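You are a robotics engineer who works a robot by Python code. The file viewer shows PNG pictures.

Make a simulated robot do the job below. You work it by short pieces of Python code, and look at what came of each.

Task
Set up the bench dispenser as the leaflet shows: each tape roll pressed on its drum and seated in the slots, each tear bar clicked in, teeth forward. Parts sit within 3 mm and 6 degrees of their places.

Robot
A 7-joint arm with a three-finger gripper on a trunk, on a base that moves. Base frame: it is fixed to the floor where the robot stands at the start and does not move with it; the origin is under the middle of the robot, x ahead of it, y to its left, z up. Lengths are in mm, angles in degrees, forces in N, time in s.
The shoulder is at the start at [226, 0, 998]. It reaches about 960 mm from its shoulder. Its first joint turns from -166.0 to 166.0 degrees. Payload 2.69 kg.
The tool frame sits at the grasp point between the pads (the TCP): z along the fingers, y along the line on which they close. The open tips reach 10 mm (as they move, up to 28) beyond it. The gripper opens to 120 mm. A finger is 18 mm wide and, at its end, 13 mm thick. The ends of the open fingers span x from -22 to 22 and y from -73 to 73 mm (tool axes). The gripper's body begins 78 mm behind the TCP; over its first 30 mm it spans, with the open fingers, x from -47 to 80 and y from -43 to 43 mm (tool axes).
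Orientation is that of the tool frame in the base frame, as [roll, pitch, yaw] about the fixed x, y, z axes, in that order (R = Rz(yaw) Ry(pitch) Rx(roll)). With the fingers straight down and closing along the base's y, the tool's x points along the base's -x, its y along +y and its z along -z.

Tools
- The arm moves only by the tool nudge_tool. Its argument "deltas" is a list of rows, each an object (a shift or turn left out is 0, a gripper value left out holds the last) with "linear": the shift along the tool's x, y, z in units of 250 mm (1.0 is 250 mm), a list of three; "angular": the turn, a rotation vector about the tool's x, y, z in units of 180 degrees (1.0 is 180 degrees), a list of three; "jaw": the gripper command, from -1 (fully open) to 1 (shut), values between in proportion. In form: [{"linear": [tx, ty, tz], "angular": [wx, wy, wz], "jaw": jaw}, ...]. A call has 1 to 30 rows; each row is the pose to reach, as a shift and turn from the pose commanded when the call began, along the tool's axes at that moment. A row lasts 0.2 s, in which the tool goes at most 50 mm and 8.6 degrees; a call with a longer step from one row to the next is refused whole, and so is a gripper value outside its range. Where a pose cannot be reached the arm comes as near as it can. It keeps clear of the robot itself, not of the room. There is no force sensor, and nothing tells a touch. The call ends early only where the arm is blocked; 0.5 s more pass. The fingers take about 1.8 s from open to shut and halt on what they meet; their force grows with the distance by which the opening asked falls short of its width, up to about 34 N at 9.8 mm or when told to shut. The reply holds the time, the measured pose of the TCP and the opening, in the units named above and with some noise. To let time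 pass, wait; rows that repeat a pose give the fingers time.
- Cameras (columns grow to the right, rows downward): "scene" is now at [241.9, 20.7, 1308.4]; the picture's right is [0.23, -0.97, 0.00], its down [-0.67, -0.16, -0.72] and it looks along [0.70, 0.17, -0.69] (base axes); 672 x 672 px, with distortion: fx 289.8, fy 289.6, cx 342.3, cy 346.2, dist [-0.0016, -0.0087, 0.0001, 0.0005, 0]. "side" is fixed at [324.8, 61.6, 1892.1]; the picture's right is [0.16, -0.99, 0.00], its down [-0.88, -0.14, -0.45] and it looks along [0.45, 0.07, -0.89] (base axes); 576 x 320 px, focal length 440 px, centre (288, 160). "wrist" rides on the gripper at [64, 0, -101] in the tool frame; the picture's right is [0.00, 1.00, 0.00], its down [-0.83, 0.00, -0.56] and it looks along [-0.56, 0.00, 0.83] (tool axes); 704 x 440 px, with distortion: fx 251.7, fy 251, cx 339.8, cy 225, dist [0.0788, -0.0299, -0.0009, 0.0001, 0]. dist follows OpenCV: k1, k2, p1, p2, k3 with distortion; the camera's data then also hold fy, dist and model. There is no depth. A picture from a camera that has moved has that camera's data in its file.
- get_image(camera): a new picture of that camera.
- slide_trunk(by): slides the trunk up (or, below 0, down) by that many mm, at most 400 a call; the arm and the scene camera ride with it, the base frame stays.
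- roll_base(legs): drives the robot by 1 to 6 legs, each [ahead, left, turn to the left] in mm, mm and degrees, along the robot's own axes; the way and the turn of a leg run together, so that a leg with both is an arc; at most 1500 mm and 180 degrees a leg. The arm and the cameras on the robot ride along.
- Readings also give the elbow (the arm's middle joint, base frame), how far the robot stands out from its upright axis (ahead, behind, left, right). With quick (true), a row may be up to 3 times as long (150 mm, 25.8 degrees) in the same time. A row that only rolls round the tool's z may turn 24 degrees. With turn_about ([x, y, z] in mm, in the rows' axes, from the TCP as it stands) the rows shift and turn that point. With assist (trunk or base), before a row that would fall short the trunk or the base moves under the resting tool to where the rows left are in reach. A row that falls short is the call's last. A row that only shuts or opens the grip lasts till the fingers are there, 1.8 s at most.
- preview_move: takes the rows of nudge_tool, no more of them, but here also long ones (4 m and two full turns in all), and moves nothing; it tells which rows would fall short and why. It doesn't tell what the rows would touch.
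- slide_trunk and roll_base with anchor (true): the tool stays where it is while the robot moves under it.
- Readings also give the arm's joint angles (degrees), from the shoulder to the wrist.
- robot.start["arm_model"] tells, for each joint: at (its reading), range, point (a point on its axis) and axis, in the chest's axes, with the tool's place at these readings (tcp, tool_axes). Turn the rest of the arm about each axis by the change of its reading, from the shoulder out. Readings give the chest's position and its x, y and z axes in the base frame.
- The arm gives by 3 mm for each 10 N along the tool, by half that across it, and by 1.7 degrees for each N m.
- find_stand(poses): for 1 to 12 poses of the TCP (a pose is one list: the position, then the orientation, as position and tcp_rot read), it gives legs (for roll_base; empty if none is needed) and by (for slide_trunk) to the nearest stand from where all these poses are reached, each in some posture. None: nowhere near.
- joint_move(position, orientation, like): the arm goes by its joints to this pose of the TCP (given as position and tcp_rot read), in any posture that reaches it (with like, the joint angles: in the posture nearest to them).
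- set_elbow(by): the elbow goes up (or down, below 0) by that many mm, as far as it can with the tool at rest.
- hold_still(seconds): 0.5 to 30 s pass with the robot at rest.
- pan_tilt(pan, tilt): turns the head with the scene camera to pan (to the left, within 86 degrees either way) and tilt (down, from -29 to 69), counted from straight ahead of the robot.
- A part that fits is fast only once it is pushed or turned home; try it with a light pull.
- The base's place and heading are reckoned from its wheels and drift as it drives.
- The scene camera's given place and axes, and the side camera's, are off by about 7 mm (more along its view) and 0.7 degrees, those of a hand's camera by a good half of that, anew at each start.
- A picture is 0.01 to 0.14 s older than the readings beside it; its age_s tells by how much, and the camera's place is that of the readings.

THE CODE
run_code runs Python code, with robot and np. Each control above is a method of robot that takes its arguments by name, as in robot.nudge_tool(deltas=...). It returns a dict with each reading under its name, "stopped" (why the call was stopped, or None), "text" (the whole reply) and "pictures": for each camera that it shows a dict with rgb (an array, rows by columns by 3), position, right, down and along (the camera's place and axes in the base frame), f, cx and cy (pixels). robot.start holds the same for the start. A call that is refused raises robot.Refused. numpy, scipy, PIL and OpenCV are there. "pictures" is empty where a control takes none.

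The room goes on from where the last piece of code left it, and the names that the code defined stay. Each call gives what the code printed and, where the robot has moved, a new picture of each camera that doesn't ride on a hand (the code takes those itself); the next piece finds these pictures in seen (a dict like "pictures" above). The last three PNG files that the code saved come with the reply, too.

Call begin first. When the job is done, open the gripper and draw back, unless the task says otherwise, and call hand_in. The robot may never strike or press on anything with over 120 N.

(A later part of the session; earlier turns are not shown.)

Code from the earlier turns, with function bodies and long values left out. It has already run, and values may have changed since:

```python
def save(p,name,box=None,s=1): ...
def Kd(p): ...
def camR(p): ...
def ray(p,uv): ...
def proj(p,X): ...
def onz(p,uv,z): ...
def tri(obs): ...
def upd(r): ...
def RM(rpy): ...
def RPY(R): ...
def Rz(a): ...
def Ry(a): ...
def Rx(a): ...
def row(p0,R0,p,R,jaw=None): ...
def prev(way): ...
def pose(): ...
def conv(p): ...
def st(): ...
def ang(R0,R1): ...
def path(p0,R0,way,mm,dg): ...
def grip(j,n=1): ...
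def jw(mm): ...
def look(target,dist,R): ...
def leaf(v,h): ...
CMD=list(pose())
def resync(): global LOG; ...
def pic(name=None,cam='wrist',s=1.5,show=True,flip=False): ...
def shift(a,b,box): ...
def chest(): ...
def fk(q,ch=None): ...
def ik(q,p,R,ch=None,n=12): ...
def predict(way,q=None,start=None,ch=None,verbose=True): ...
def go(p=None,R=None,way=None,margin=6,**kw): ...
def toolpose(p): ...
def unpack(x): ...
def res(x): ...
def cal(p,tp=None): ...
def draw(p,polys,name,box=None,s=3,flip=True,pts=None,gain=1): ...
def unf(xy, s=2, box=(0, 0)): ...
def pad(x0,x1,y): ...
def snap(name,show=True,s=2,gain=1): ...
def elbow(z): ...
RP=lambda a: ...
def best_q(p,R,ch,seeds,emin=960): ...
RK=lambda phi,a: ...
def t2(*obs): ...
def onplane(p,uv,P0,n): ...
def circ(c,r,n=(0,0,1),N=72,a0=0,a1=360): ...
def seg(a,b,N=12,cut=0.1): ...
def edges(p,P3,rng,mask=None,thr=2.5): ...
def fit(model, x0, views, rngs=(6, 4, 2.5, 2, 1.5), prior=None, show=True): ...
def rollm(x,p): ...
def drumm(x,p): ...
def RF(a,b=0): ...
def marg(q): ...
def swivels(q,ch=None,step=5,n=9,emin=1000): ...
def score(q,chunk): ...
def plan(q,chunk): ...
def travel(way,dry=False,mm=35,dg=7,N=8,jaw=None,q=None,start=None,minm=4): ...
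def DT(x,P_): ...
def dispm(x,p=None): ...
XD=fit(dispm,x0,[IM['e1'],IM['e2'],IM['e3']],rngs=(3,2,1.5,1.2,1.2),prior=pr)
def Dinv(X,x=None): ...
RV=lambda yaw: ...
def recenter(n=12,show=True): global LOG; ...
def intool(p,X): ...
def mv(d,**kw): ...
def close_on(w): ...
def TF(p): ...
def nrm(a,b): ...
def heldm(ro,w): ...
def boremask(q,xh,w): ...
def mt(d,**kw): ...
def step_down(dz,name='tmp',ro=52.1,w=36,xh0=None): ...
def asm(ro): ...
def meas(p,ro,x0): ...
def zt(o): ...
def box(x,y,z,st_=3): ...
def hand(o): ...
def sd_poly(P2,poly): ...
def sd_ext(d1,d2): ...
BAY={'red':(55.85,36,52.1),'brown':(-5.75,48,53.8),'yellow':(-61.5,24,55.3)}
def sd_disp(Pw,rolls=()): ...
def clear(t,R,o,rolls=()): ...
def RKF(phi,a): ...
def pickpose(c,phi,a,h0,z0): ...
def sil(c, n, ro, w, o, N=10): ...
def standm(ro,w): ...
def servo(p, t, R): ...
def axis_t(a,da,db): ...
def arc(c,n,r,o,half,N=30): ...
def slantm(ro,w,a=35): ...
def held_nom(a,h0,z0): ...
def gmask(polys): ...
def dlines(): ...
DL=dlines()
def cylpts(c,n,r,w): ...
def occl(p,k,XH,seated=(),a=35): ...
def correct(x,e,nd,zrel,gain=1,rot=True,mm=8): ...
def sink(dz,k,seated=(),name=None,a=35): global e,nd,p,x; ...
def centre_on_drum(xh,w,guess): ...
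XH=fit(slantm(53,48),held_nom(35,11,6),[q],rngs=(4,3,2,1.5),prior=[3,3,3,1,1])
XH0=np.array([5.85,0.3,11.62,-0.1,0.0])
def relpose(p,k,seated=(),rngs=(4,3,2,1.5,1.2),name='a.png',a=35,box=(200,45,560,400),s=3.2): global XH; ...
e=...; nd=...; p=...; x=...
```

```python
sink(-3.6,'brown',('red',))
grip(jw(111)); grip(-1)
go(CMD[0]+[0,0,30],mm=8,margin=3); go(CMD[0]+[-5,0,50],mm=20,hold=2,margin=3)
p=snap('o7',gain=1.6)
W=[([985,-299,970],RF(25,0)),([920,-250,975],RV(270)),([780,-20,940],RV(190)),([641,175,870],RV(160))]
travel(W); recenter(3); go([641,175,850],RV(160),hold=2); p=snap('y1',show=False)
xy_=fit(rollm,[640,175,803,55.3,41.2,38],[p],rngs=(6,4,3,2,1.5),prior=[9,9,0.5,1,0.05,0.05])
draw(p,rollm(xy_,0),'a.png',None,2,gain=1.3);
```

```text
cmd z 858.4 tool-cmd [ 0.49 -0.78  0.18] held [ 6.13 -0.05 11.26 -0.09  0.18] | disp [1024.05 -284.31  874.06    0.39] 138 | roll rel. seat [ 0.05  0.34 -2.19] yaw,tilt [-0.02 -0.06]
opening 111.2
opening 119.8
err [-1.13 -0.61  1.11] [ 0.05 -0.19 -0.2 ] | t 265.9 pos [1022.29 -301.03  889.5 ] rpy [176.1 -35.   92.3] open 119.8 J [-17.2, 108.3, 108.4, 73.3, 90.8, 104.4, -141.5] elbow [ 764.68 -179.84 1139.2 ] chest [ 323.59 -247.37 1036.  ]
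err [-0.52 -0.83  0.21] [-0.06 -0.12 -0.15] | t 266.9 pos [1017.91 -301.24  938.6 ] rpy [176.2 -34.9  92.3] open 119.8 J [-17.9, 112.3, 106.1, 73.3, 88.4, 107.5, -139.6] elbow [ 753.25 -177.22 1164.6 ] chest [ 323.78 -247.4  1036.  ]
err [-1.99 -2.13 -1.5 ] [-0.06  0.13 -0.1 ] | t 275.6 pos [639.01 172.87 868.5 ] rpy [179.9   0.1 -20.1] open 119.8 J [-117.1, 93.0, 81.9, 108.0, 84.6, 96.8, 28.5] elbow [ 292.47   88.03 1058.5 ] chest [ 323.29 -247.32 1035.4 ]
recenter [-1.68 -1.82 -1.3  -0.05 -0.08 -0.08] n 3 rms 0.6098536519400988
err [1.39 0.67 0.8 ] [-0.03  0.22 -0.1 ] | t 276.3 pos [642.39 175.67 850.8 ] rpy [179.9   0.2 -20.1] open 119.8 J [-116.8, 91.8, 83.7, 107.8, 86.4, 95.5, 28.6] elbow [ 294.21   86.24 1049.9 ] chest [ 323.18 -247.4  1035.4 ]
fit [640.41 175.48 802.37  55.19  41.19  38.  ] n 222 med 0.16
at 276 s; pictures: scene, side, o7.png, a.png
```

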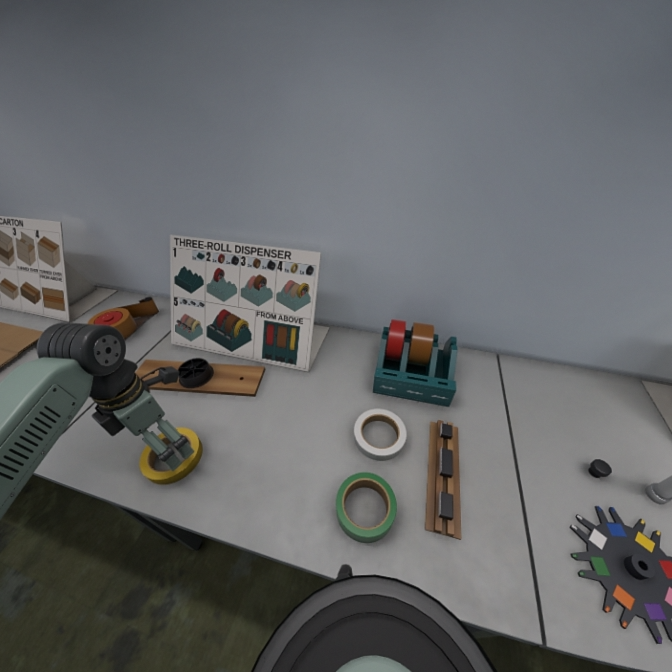

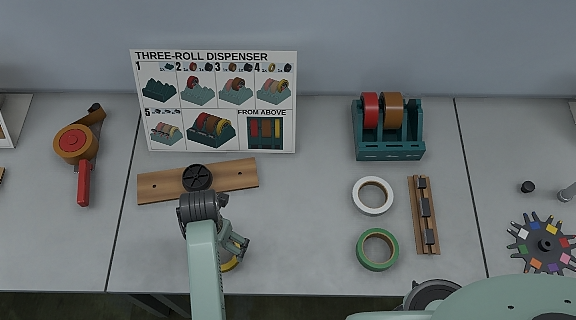

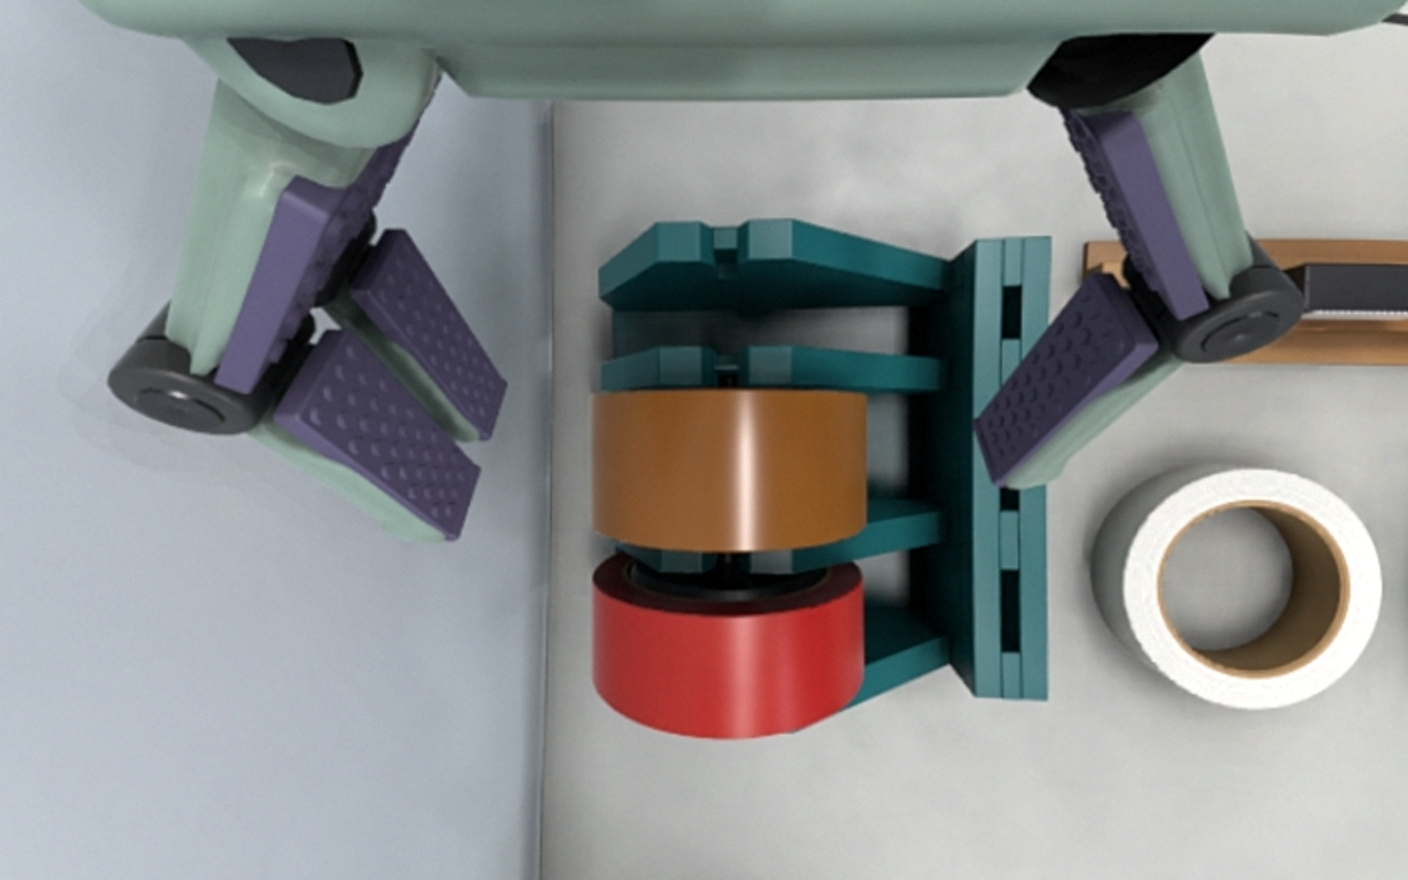

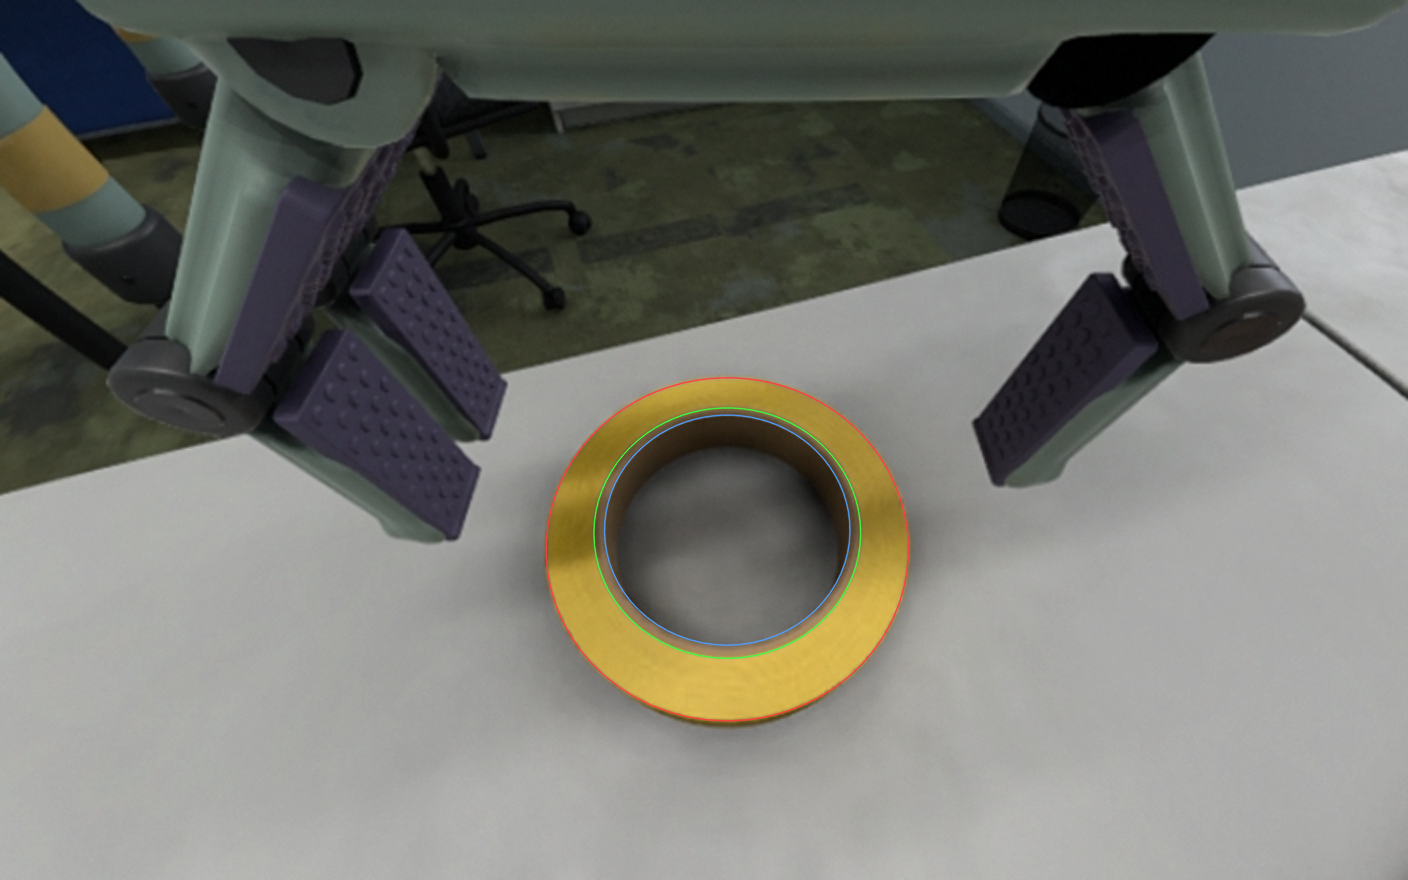

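```python
pr=[9,9,0.5,1,0.05,0.05]
d=xy_[:3]-p['tool'][0]
go([CMD[0][0]+d[0],CMD[0][1]+d[1],820],mm=15,hold=2); p=snap('y2',show=False)
xy_=fit(rollm,xy_,[p],rngs=(3,2,1.5),prior=pr); d=xy_[:3]-p['tool'][0]; print(d)
mv([d[0],d[1],d[2]-5.5],mm=8,hold=2); p=snap('y3',show=False)
xy_=fit(rollm,xy_,[p],rngs=(3,2,1.5),prior=pr); d=xy_[:3]-p['tool'][0]; print(d)
if np.hypot(*d[:2])>0.7: mv([d[0],d[1],0],hold=1)
close_on(110.5)
mv([0,0,70],mm=20,hold=2); p=snap('y4',show=False)
q=TF(p); xh=fit(heldm(55.3,24),[0,0,-5.5,0,0],[q],rngs=(5,3,2,1.5),prior=[3,3,3,0.3,1])
draw(q,heldm(55.3,24)(xh),'b.png',None,2,gain=1.3)
travel([([839.5,252.5,867],RV(160))]); recenter(3)
go([839.5,252.5,846],RV(160),mm=10,hold=2)
xd,a=centre_on_drum(xh,24,[839.5,252.5,819]); save(a,'a.png')
```

```text
err [2.07 2.45 1.  ] [-0.03  0.22 -0.1 ] | t 277.4 pos [640.59 176.46 821.  ] rpy [179.9   0.2 -20.1] open 119.8 J [-117.4, 89.7, 86.7, 108.7, 89.2, 93.3, 28.6] elbow [ 287.56   87.09 1034.4 ] chest [ 323.19 -247.3  1035.4 ]
fit [640.09 175.33 802.57  55.21  41.2   38.  ] n 222 med 0.25
[ -0.43  -0.35 -18.26]
err [2.17 1.94 0.96] [-0.06  0.13 -0.1 ] | t 278.5 pos [640.25 175.6  797.2 ] rpy [179.9   0.1 -20.1] open 119.8 J [-117.5, 88.2, 89.0, 108.8, 91.4, 91.5, 28.6] elbow [ 291.96   86.7  1024.2 ] chest [ 323.29 -247.32 1035.4 ]
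fit [639.95 175.07 802.67  55.2   41.2   38.  ] n 205 med 0.32
[-0.36 -0.28  5.58]
opening 109.8
err [0.46 2.01 1.66] [-0.12  0.26 -0.1 ] | t 282.6 pos [638.54 175.67 867.9 ] rpy [179.8   0.2 -20.1] open 109.8 J [-117.2, 93.4, 82.4, 107.9, 84.4, 96.2, 28.7] elbow [ 290.93   85.95 1061.  ] chest [ 323.41 -247.24 1035.3 ]
fit [-0.43  0.21 -5.29  0.02 -0.02] n 207 med 0.29
err [1.86 1.91 0.5 ] [ 0.19 -0.07 -0.1 ] | t 284.9 pos [841.36 254.41 867.5 ] rpy [-179.8    0.   -20.1] open 109.8 J [-81.0, 95.1, 86.9, 60.9, 87.1, 95.0, 39.7] elbow [ 515.     99.46 1068.7 ] chest [ 323.31 -247.22 1035.4 ]
recenter [ 1.72  1.81  0.66 -0.    0.11 -0.1 ] n 3 rms 0.5911354548818657
err [-1.52  1.03  0.6 ] [ 0.09 -0.03 -0.1 ] | t 286.0 pos [837.98 253.53 846.6 ] rpy [-179.9    0.   -20.1] open 109.8 J [-81.9, 93.5, 87.9, 62.5, 87.9, 93.4, 39.0] elbow [ 511.46  102.05 1058.  ] chest [ 323.31 -247.22 1035.4 ]
fit [-0.22  0.67 28.34] n 48 med 0.11
at 286 s; pictures: scene, side, b.png, a.png
```

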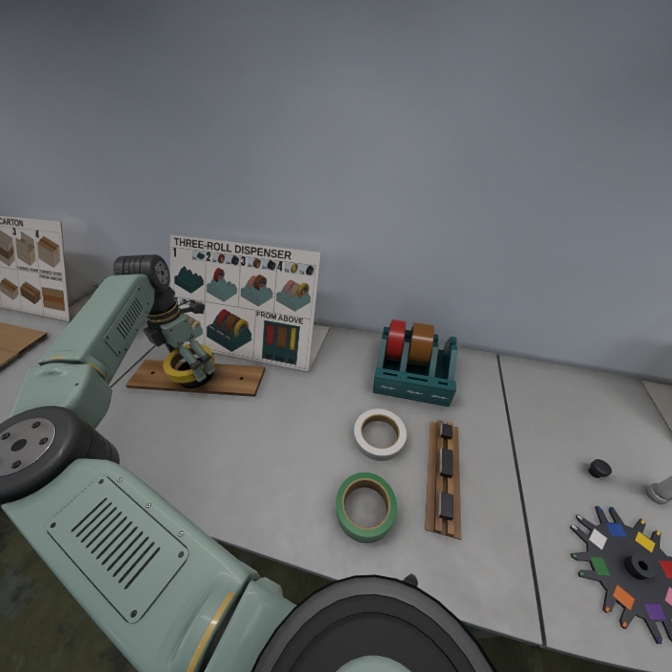

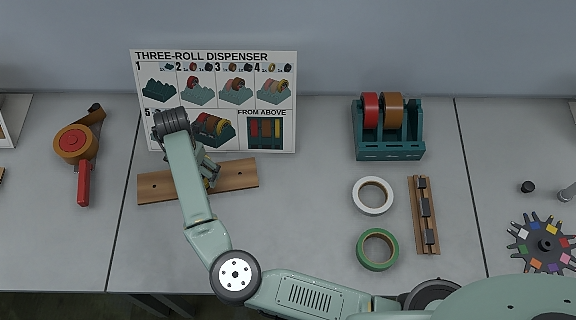

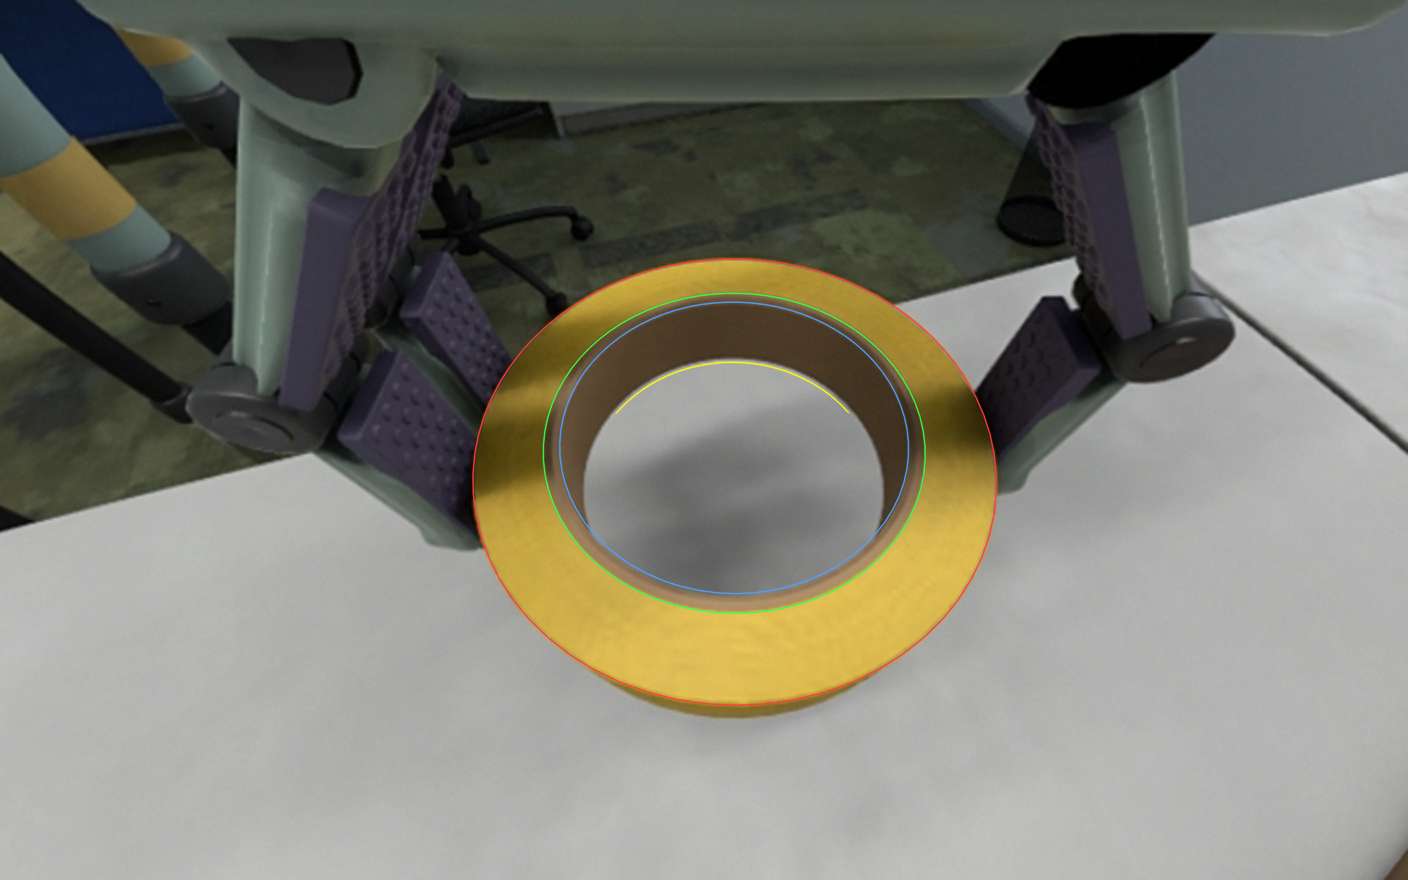

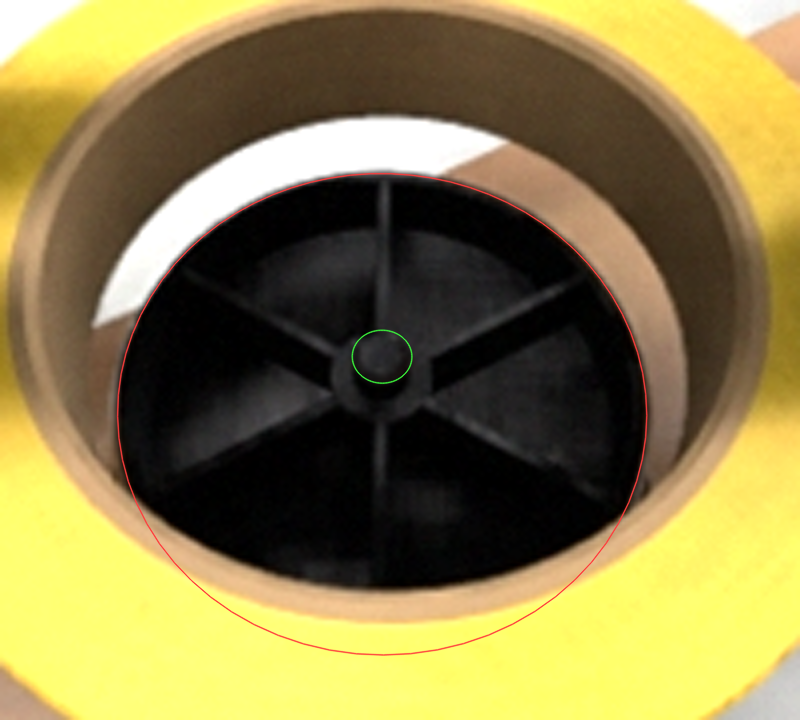

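```python
mt([0.3,0.45,6.5],mm=4,hold=2)
xd,b=centre_on_drum(xh,24,[839.5,252.5,819])
if np.hypot(xd[0]+0.5,xd[1]-0.2)>0.6: mt([(xd[0]+0.5)*0.7,(xd[1]-0.2)*0.7,0],hold=1,log=False)
ok=True
for dz in (6,6,8,5):
    p=step_down(dz,ro=55.3,w=24,xh0=xh)
    if (p['tool'][0]-CMD[0])[2]>3: print('lag');ok=False;break
if ok:
    xa=meas(p,55.3,[-0.3,0.3,-5.6,0,0,-1.5]);print(xa)
    zs=[]
    for dz in (2.5,2,2,2,2,2):
        p=step_down(dz); xa[5]=min(1.8,xa[5]+dz); xa=meas(p,55.3,xa); print('   ',xa); zs.append(p['tool'][0][2])
        if (p['tool'][0]-CMD[0])[2]>7: break
    zstop=np.mean(zs[-3:]); print(zstop)
    for dz in (CMD[0][2]-zstop,-3.5):
        p=step_down(dz); xa=meas(p,55.3,xa); print('   ',xa)
draw(TF(p),[],'a.png',(230,110,510,370),3,gain=1.8);
```

```text
err [-0.83  0.32  0.1 ] [ 0.09 -0.03 -0.1 ] | t 286.9 pos [838.79 252.29 839.6 ] rpy [-179.9    0.   -20.1] open 109.8 J [-81.9, 93.0, 88.2, 62.6, 88.3, 92.9, 39.0] elbow [ 509.63  102.64 1054.3 ] chest [ 323.31 -247.22 1035.4 ]
fit [-0.62  0.59 20.92] n 50 med 0.11
cmd z 833.5 tool-cmd [ 0.37  0.51 -0.3 ] open 109.8 held [-0.53  0.28 -5.3   0.59 -0.22]
cmd z 827.5 tool-cmd [0.17 0.97 0.64] open 109.8 held [-0.53  0.28 -5.3   0.52 -0.19]
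cmd z 819.5 tool-cmd [-0.82  0.13  0.79] open 109.8 held [-0.52  0.27 -5.25  0.44 -0.13]
cmd z 814.5 tool-cmd [-0.08  0.31  0.16] open 109.8 held [-0.43  0.26 -4.8   0.86 -0.16]
[-0.37  0.42 -5.43  0.35 -0.15 -1.73]
cmd z 812.0 tool-cmd [-0.08  1.13  1.11] open 109.8
    [-0.39  0.46 -5.3   0.27 -0.36  0.57]
cmd z 810.0 tool-cmd [0.35 0.49 1.95] open 109.8
    [-0.37  0.28 -5.48  0.47 -0.21  2.08]
cmd z 808.0 tool-cmd [0.37 0.42 3.86] open 109.8
    [-0.37  0.27 -5.48  0.44 -0.2   2.11]
cmd z 806.0 tool-cmd [0.34 0.43 5.85] open 109.8
    [-0.37  0.27 -5.48  0.41 -0.21  2.11]
cmd z 804.0 tool-cmd [0.33 0.46 7.8 ] open 109.8
    [-0.32  0.27 -5.53  0.33 -0.18  2.1 ]
811.8375871176628
cmd z 811.8 tool-cmd [0.26 0.47 0.41] open 109.8
    [-0.32  0.27 -5.48  0.31 -0.22  2.12]
cmd z 815.3 tool-cmd [ 0.07 -1.16  0.2 ] open 109.8
    [-0.34  0.27 -5.44  0.29 -0.18  2.12]
at 296 s; pictures: scene, side, a.png
```

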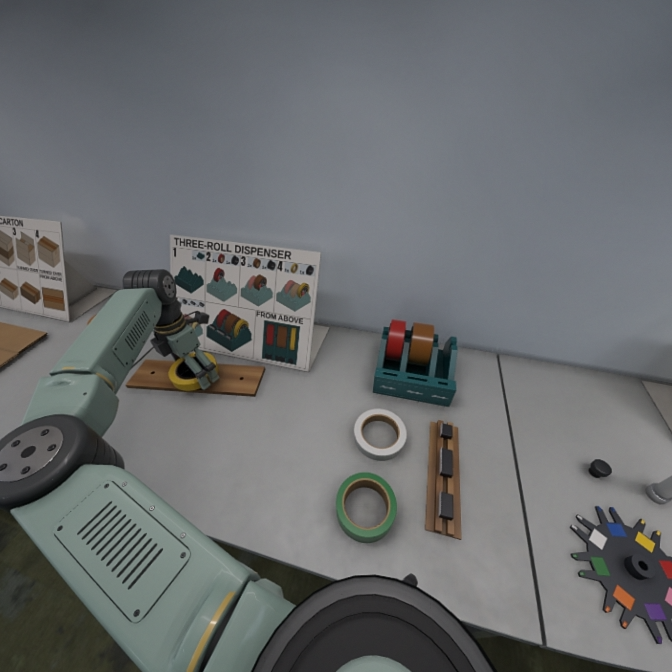

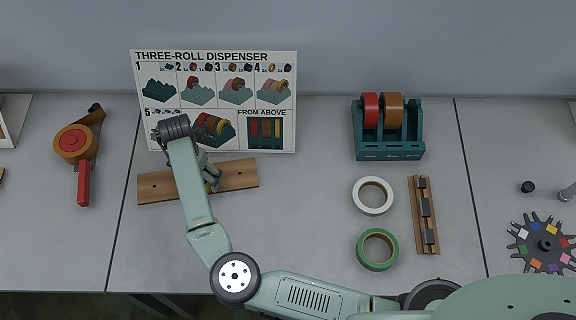

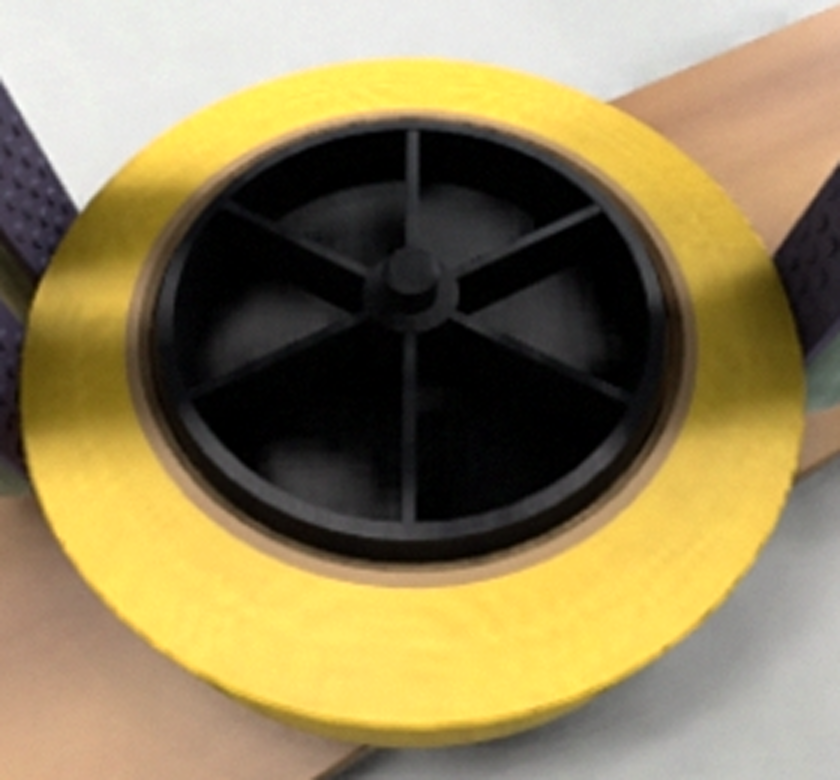

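```python
p=step_down(3.7); RY_=p['tool'][0]+p['tool'][1]@np.array([-0.3,0.3,-5.5]); print('roll top centre',RY_)
grip(jw(115)); grip(-1)
mv([0,0,70],mm=12,hold=2)
cY=RY_-[0,0,12]; phi=185
tp,Rp=pickpose(cY,phi,35,4.5,6); print(tp)
W3=[([820,240,920],RV(130)),(tp+[-10,0,100],Rp),(tp+[0,0,40],Rp),(tp,Rp)]
q=travel(W3,dry=True)
print('place')
W4=[(tp+[-10,0,110],Rp),([820,150,950],RV(140)),([880,-100,975],RV(230)),([910,-330,980],RV(270)),([945,-349,950],RF(35,3)),([1012,-349,945],RF(35,3)),([1023,-349,860],RF(35,3))]
travel(W4,dry=True,q=q,start=(tp,Rp));
y,w,ro=BAY['yellow']
for b in (0,2,3):
    t=DT(XD,np.array([0,y,-21])+Ry(-b)@np.array([0,-4.5,6])); print(b,clear(t,Rz(XD[3])@RF(35,b),110,('red','brown')))
```

```text
cmd z 811.6 tool-cmd [-0.12  0.68 -0.74] open 109.8
roll top centre [839.12 252.46 816.4 ]
opening 115.0
opening 119.8
err [-0.23  0.32 -0.54] [ 0.09 -0.03  0.  ] | t 300.0 pos [839.4  252.29 881.1 ] rpy [-179.9    0.   -20. ] open 119.8 J [-81.3, 96.4, 86.6, 61.3, 86.0, 95.9, 39.5] elbow [ 514.9    97.55 1073.8 ] chest [ 323.31 -247.22 1035.3 ]
[839.65 246.48 808.9 ]
   None [-85. 102.  89.  77.  94.  96.  68.] 16 1081
   None [-81. 107. 109.  98. 126.  91.  64.] 14 1120
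   None [-78. 101. 114.  96. 132.  89.  60.] 19 1090
place
   None [-84. 108.  94.  91. 104.  98.  60.] 13 1107
   None [-87. 102.  79.  89.  78. 101.  22.] 13 1107
   None [-78. 109.  81. 100.  70.  95. -54.] 14 1118
   1113 [ -53.  111.   80.  101.   68.   95. -130.] 12 1119
   None [ -18.  118.  105.   86.   79.  108. -152.] 5 1176
   None [  -9.  107.  113.   68.   88.  102. -144.] 7 1127
0 {'fingers': 2.7, 'body': 51.7, 'cam': 68.7}
2 {'fingers': 2.7, 'body': 51.0, 'cam': 68.7}
3 {'fingers': 2.3, 'body': 50.7, 'cam': 68.7}
at 300 s; pictures: scene, side
```

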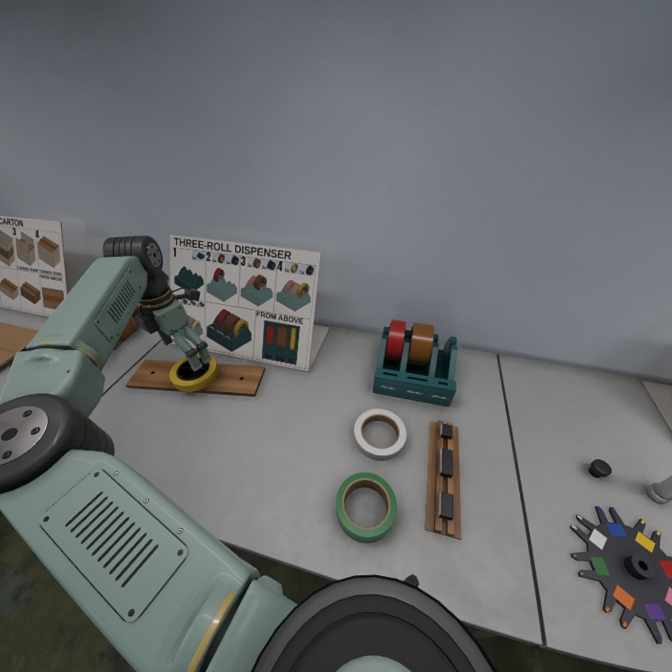

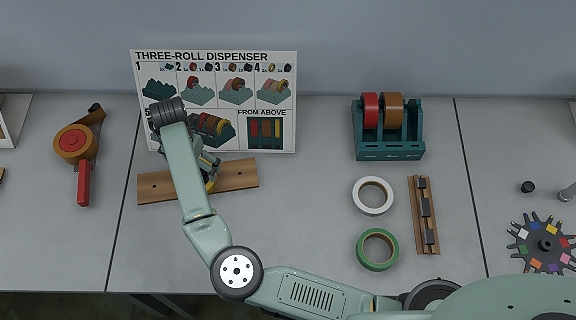

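```python
travel(W3[:3]); p=snap('z1',show=False)
xs=fit(standm(55.3,24),RY_,[p],rngs=(6,4,3,2,1.5),prior=[3,3,3])
tp,Rp=pickpose(xs-[0,0,12],phi,35,4.5,6); c,_=servo(p,tp,Rp); print(tp,c)
draw(p,standm(55.3,24)(xs,p),'a.png',None,2,gain=1.5)
upd(robot.pan_tilt(pan=40,tilt=40)); s_=pic('sc',cam='scene',show=False)
uv=proj(s_,CMD[0]+[0,-80,20]);print(uv)
save(s_,'b.png',(int(uv[0])-90,int(uv[1])-70,int(uv[0])+90,int(uv[1])+70),6)
```

```text
err [0.8  0.28 0.9 ] [ 0.03 -0.29  0.49] | t 305.4 pos [840.45 246.76 849.8 ] rpy [-179.5   55.   -84.1] open 119.8 J [-79.8, 103.7, 110.5, 96.6, 129.3, 90.9, 62.3] elbow [ 520.73   92.17 1108.9 ] chest [ 322.43 -246.98 1035.2 ]
fit [839.82 253.14 818.64] n 221 med 0.42
[840.34 247.16 811.14] [839.62 246.84 810.13]
[338.77 353.88]
at 307 s; pictures: scene, side, a.png, b.png
```

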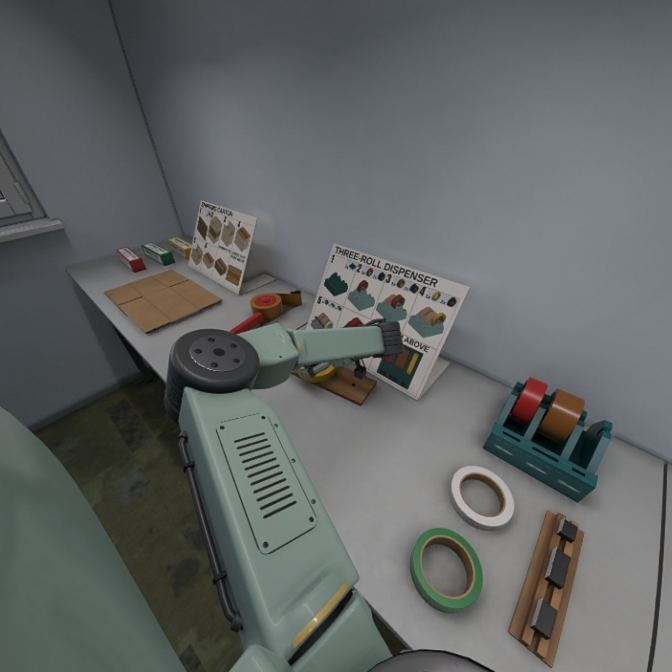

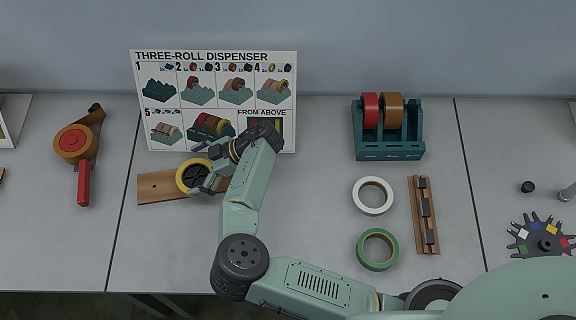

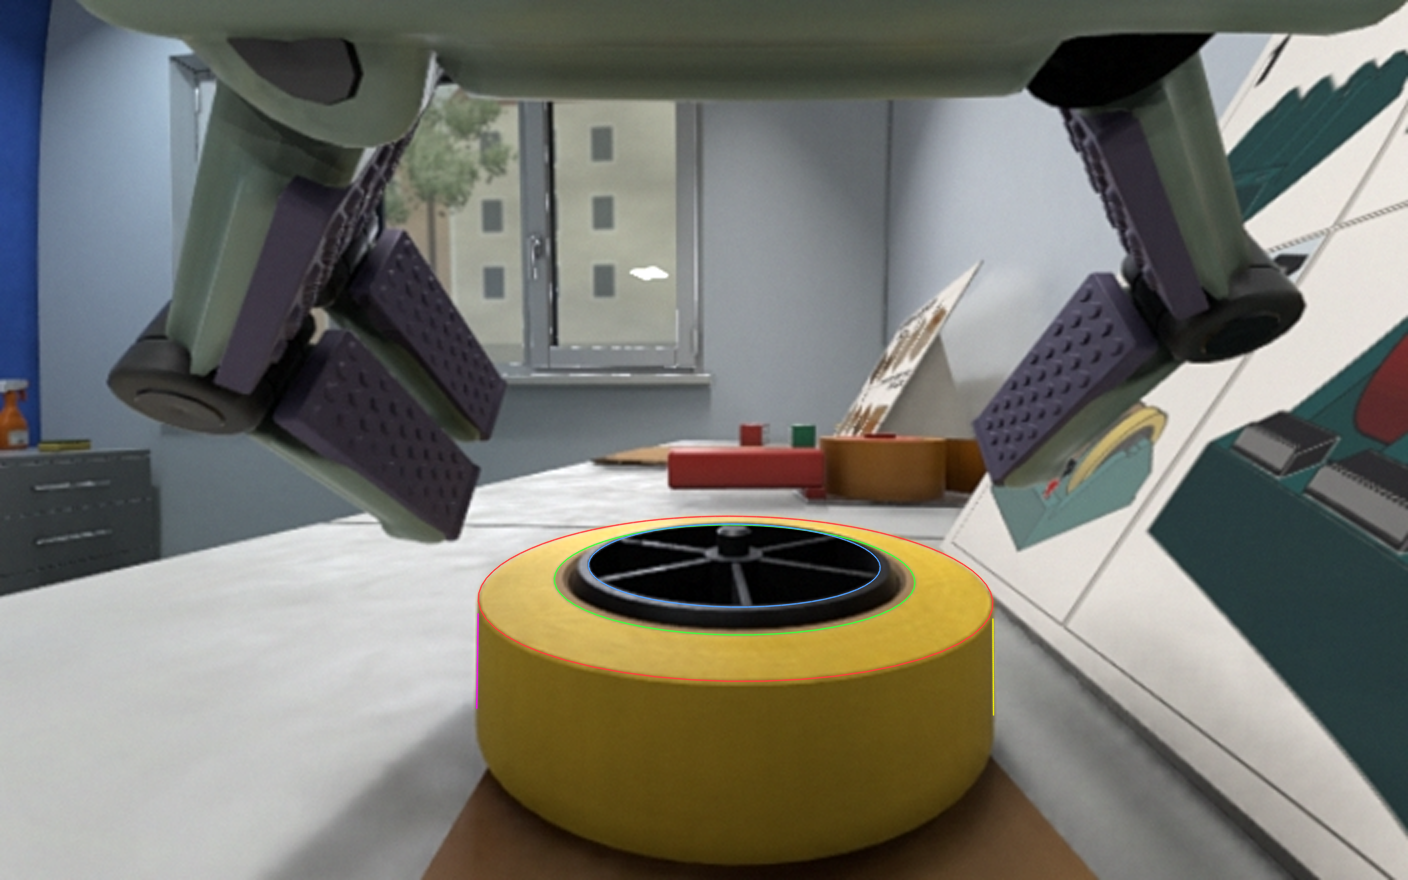

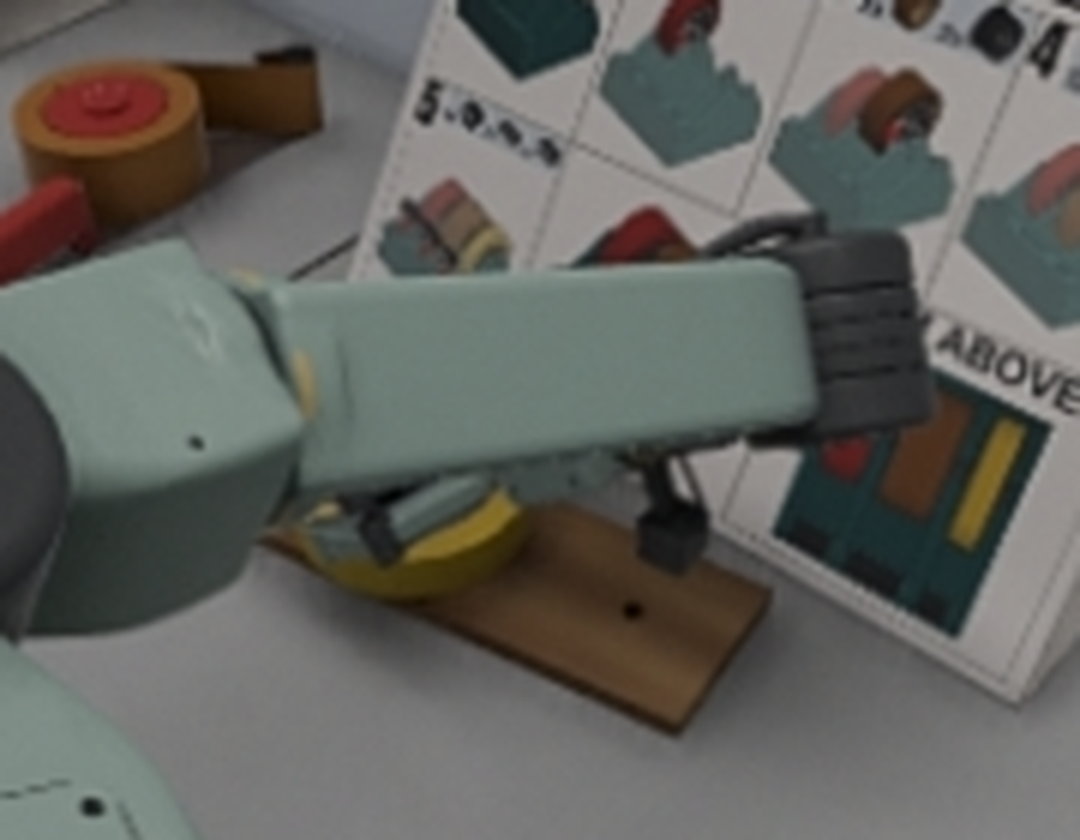

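```python
upd(robot.pan_tilt(pan=5,tilt=45))
go([c[0],c[1],827],mm=10,hold=2); p=snap('z2',show=False)
xs=fit(standm(55.3,24),xs,[p],rngs=(4,3,2,1.5),prior=[2,2,2])
tp,Rp=pickpose(xs-[0,0,12],phi,35,4.5,6); c2,_=servo(p,tp,Rp); print(c2)
c3=(c+c2)/2; c3[2]=809.4
go(c3,mm=4,hold=2); p=snap('z3',show=False)
a=draw(p,[],None,(150,130,560,400),2.5,gain=1.6)
assert abs((p['tool'][0]-CMD[0])[2])<2.5
close_on(110.5)
mv([0,0,14],mm=3,hold=1); mv([0,0,40],mm=15,hold=2)
p=snap('z4',show=False)
q=TF(p); q['mask']=np.full((440,704),255,np.uint8); print(held_nom(35,4.5,6))
XH=fit(slantm(55.3,24),held_nom(35,4.5,6),[q],rngs=(4,3,2,1.5),prior=[3,3,3,1,1])
b=draw(q,slantm(55.3,24)(XH,q),None,(150,130,560,400),2.5,gain=1.6)
save(np.vstack([a,b]),'a.png')
```

```text
err [-0.64  1.47  0.6 ] [ 0.03 -0.34  0.41] | t 309.2 pos [838.97 248.31 827.6 ] rpy [-179.4   55.   -84.1] open 119.8 J [-79.2, 102.0, 112.4, 96.0, 130.9, 90.1, 60.8] elbow [ 525.16   93.3  1098.1 ] chest [ 322.43 -246.98 1035.2 ]
fit [839.33 253.84 819.04] n 200 med 0.59
[839.93 246.66 810.39]
err [0.27 1.29 1.  ] [ 0.03 -0.34  0.41] | t 310.7 pos [840.04 248.04 810.4 ] rpy [-179.4   55.   -84.1] open 119.8 J [-78.6, 100.6, 113.8, 95.3, 132.1, 89.5, 59.9] elbow [ 525.53   93.74 1088.8 ] chest [ 322.43 -246.98 1035.2 ]
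opening 109.5
err [ 0.96 -0.13  0.9 ] [ 0.03 -0.34  0.41] | t 315.1 pos [840.73 246.62 824.3 ] rpy [-179.4   55.   -84.1] open 109.5 J [-79.0, 101.9, 112.8, 96.0, 131.0, 89.9, 60.5] elbow [ 522.74   92.06 1094.6 ] chest [ 322.45 -246.88 1035.2 ]
err [-0.36 -0.13 -1.1 ] [ 0.03 -0.29  0.49] | t 316.2 pos [839.41 246.62 862.3 ] rpy [-179.5   55.   -84.1] open 109.5 J [-80.4, 105.2, 109.4, 97.1, 128.0, 91.2, 63.3] elbow [ 515.37   92.21 1117.2 ] chest [ 323.42 -248.45 1033.5 ]
[ 0.24 -0.    7.5   0.    0.  ]
fit [ 0.43  0.27  6.69 -0.02 -0.41] n 88 med 0.26
at 316 s; pictures: scene, side, a.png
```

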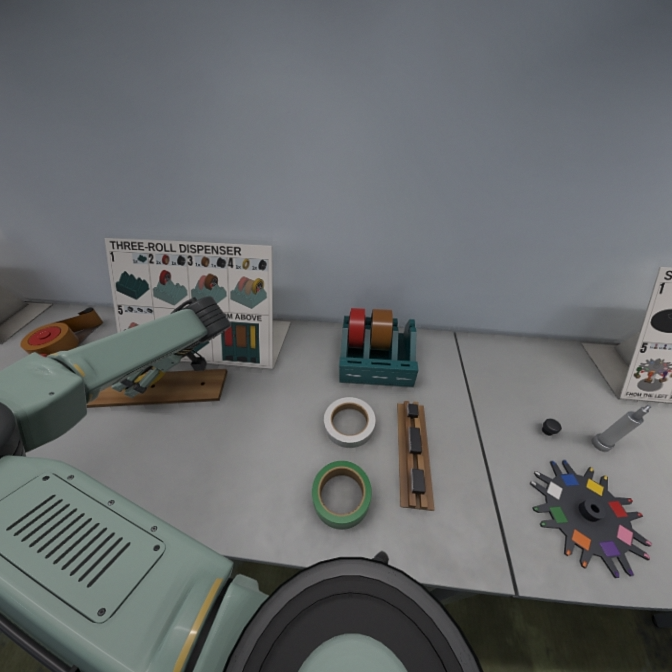

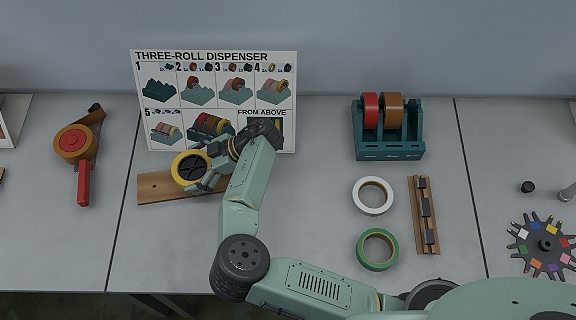

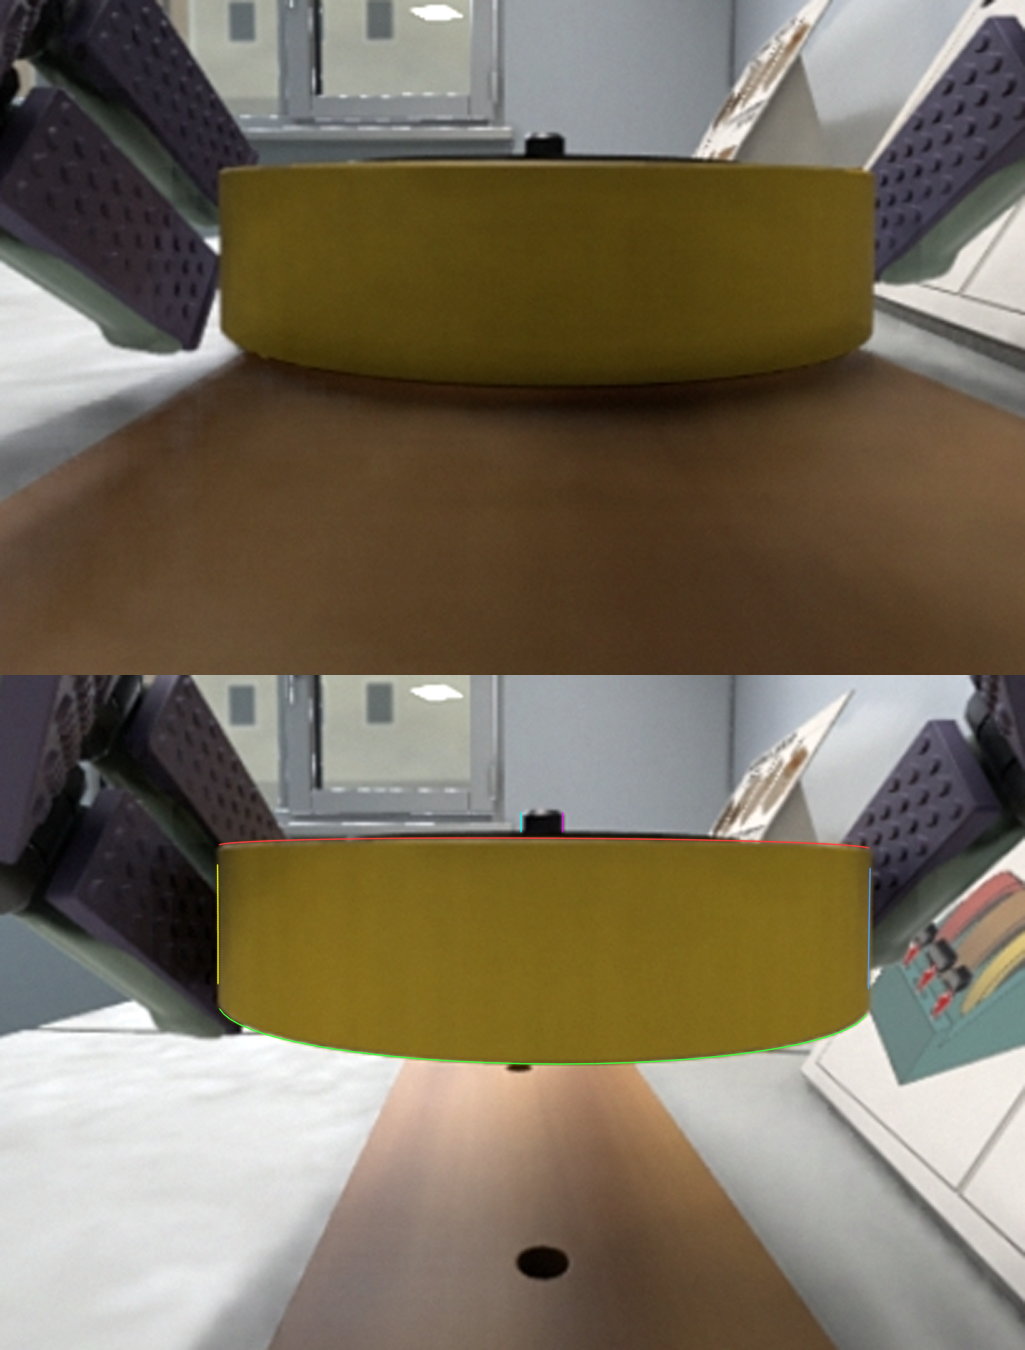

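```python
XH0=XH.copy(); XH0[3]=0
W4=[(CMD[0]+[-10,0,55],Rp),([820,150,950],RV(140)),([870,-100,975],RV(230)),([895,-330,975],RV(270)),([935,-349,950],RF(35,2)),([1012,-349,945],RF(35,2))]
travel(W4,mm=30,dg=6,minm=3); p=snap('q1',show=False)
XD[:4]=[1023.5,-283.8,874.2,0.33]
x,e,nd=relpose(p,'yellow',('red','brown'),rngs=(6,4,3,2,1.5,1.2),box=(200,100,560,440))
```

```text
err [ 1.92  2.12 -0.8 ] [ 0.03 -0.29 -0.01] | t 331.7 pos [1013.92 -346.88  944.2 ] rpy [177.2 -35.   91.6] open 109.5 J [-11.1, 112.7, 108.0, 68.3, 85.8, 109.3, -140.2] elbow [ 758.75 -217.27 1165.1 ] chest [ 322.66 -248.13 1036.  ]
held [ 0.6   0.06  6.56  0.   -0.42] | disp [1022.84 -282.65  872.66    0.29] 98 | roll rel. seat [-9.07  2.09 85.44] yaw,tilt [-0.72 -0.01]
at 332 s; pictures: scene, side, a.png
```

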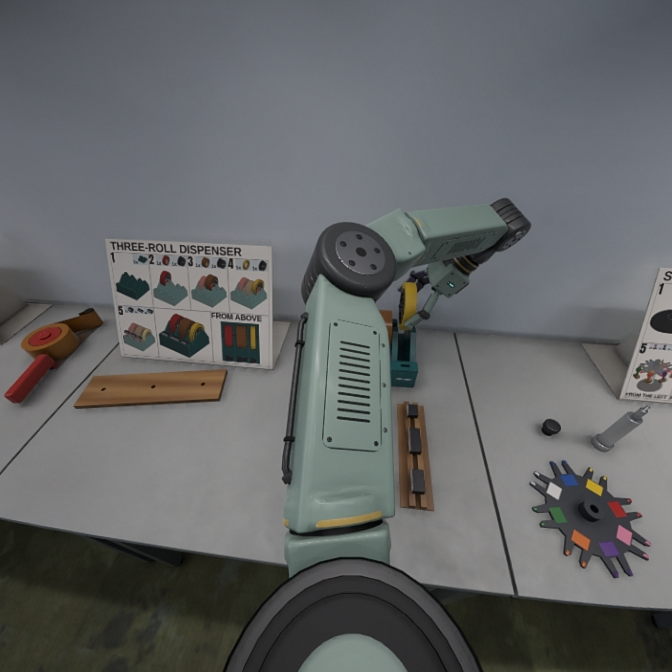

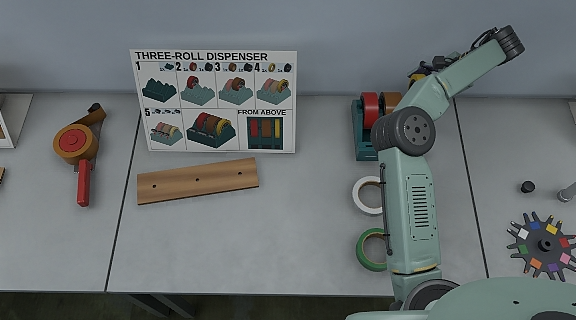

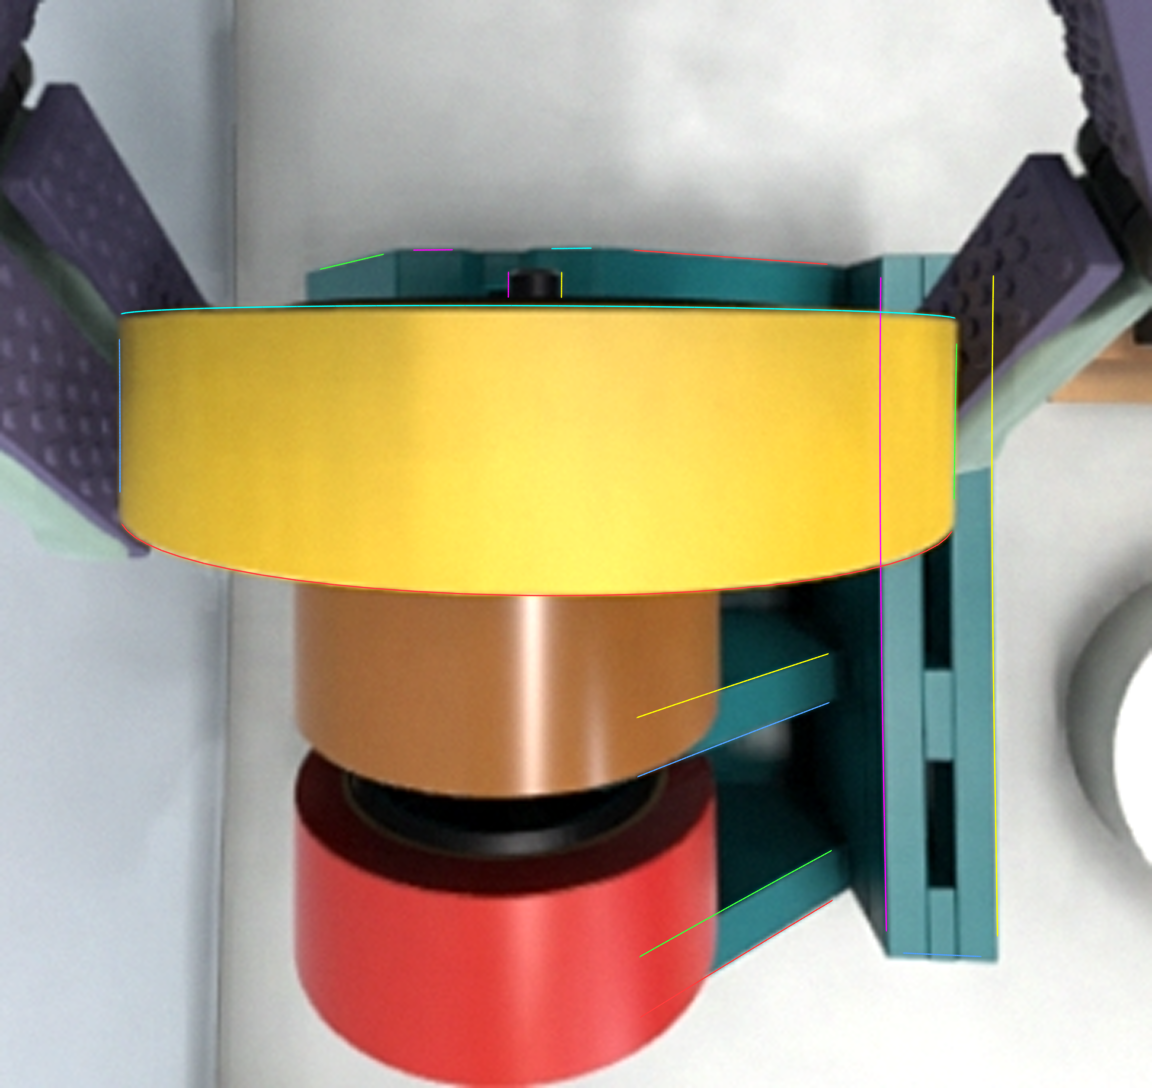

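```python
SE=('red','brown'); BX=(200,100,560,440)
correct(x,e,nd,78); p=snap('q2',show=False); x,e,nd=relpose(p,'yellow',SE,name=None)
e[1]+=0.2
correct(x,e,nd,66,mm=4,gain=0.7); p=snap('q3',show=False); x,e,nd=relpose(p,'yellow',SE,box=BX)
```

```text
err [ 2.01  0.38 -0.26] [ 0.14 -0.29 -0.23] | t 332.6 pos [1023.14 -350.67  937.3 ] rpy [177.2 -35.1  92.1] open 109.5 J [-9.4, 111.4, 108.9, 65.1, 86.6, 109.0, -139.2] elbow [ 763.65 -227.26 1156.5 ] chest [ 322.66 -248.13 1036.  ]
held [ 0.6   0.06  6.54  0.01 -0.43] | disp [1023.08 -283.52  873.08    0.29] 97 | roll rel. seat [ 0.19 -0.85 78.1 ] yaw,tilt [-0.2  -0.03]
err [ 0.57  1.59 -1.56] [ 0.16 -0.21  0.19] | t 333.9 pos [1021.58 -349.01  923.9 ] rpy [177.3 -35.1  92.6] open 109.5 J [-9.5, 110.5, 109.3, 65.6, 86.8, 108.4, -140.4] elbow [ 767.25 -225.6  1151.8 ] chest [ 322.66 -248.13 1036.  ]
held [ 0.59  0.04  6.54  0.01 -0.41] | disp [1022.58 -283.33  872.12    0.4 ] 99 | roll rel. seat [-0.82 -0.25 65.9 ] yaw,tilt [0.23 0.02]
at 334 s; pictures: scene, side, a.png
```

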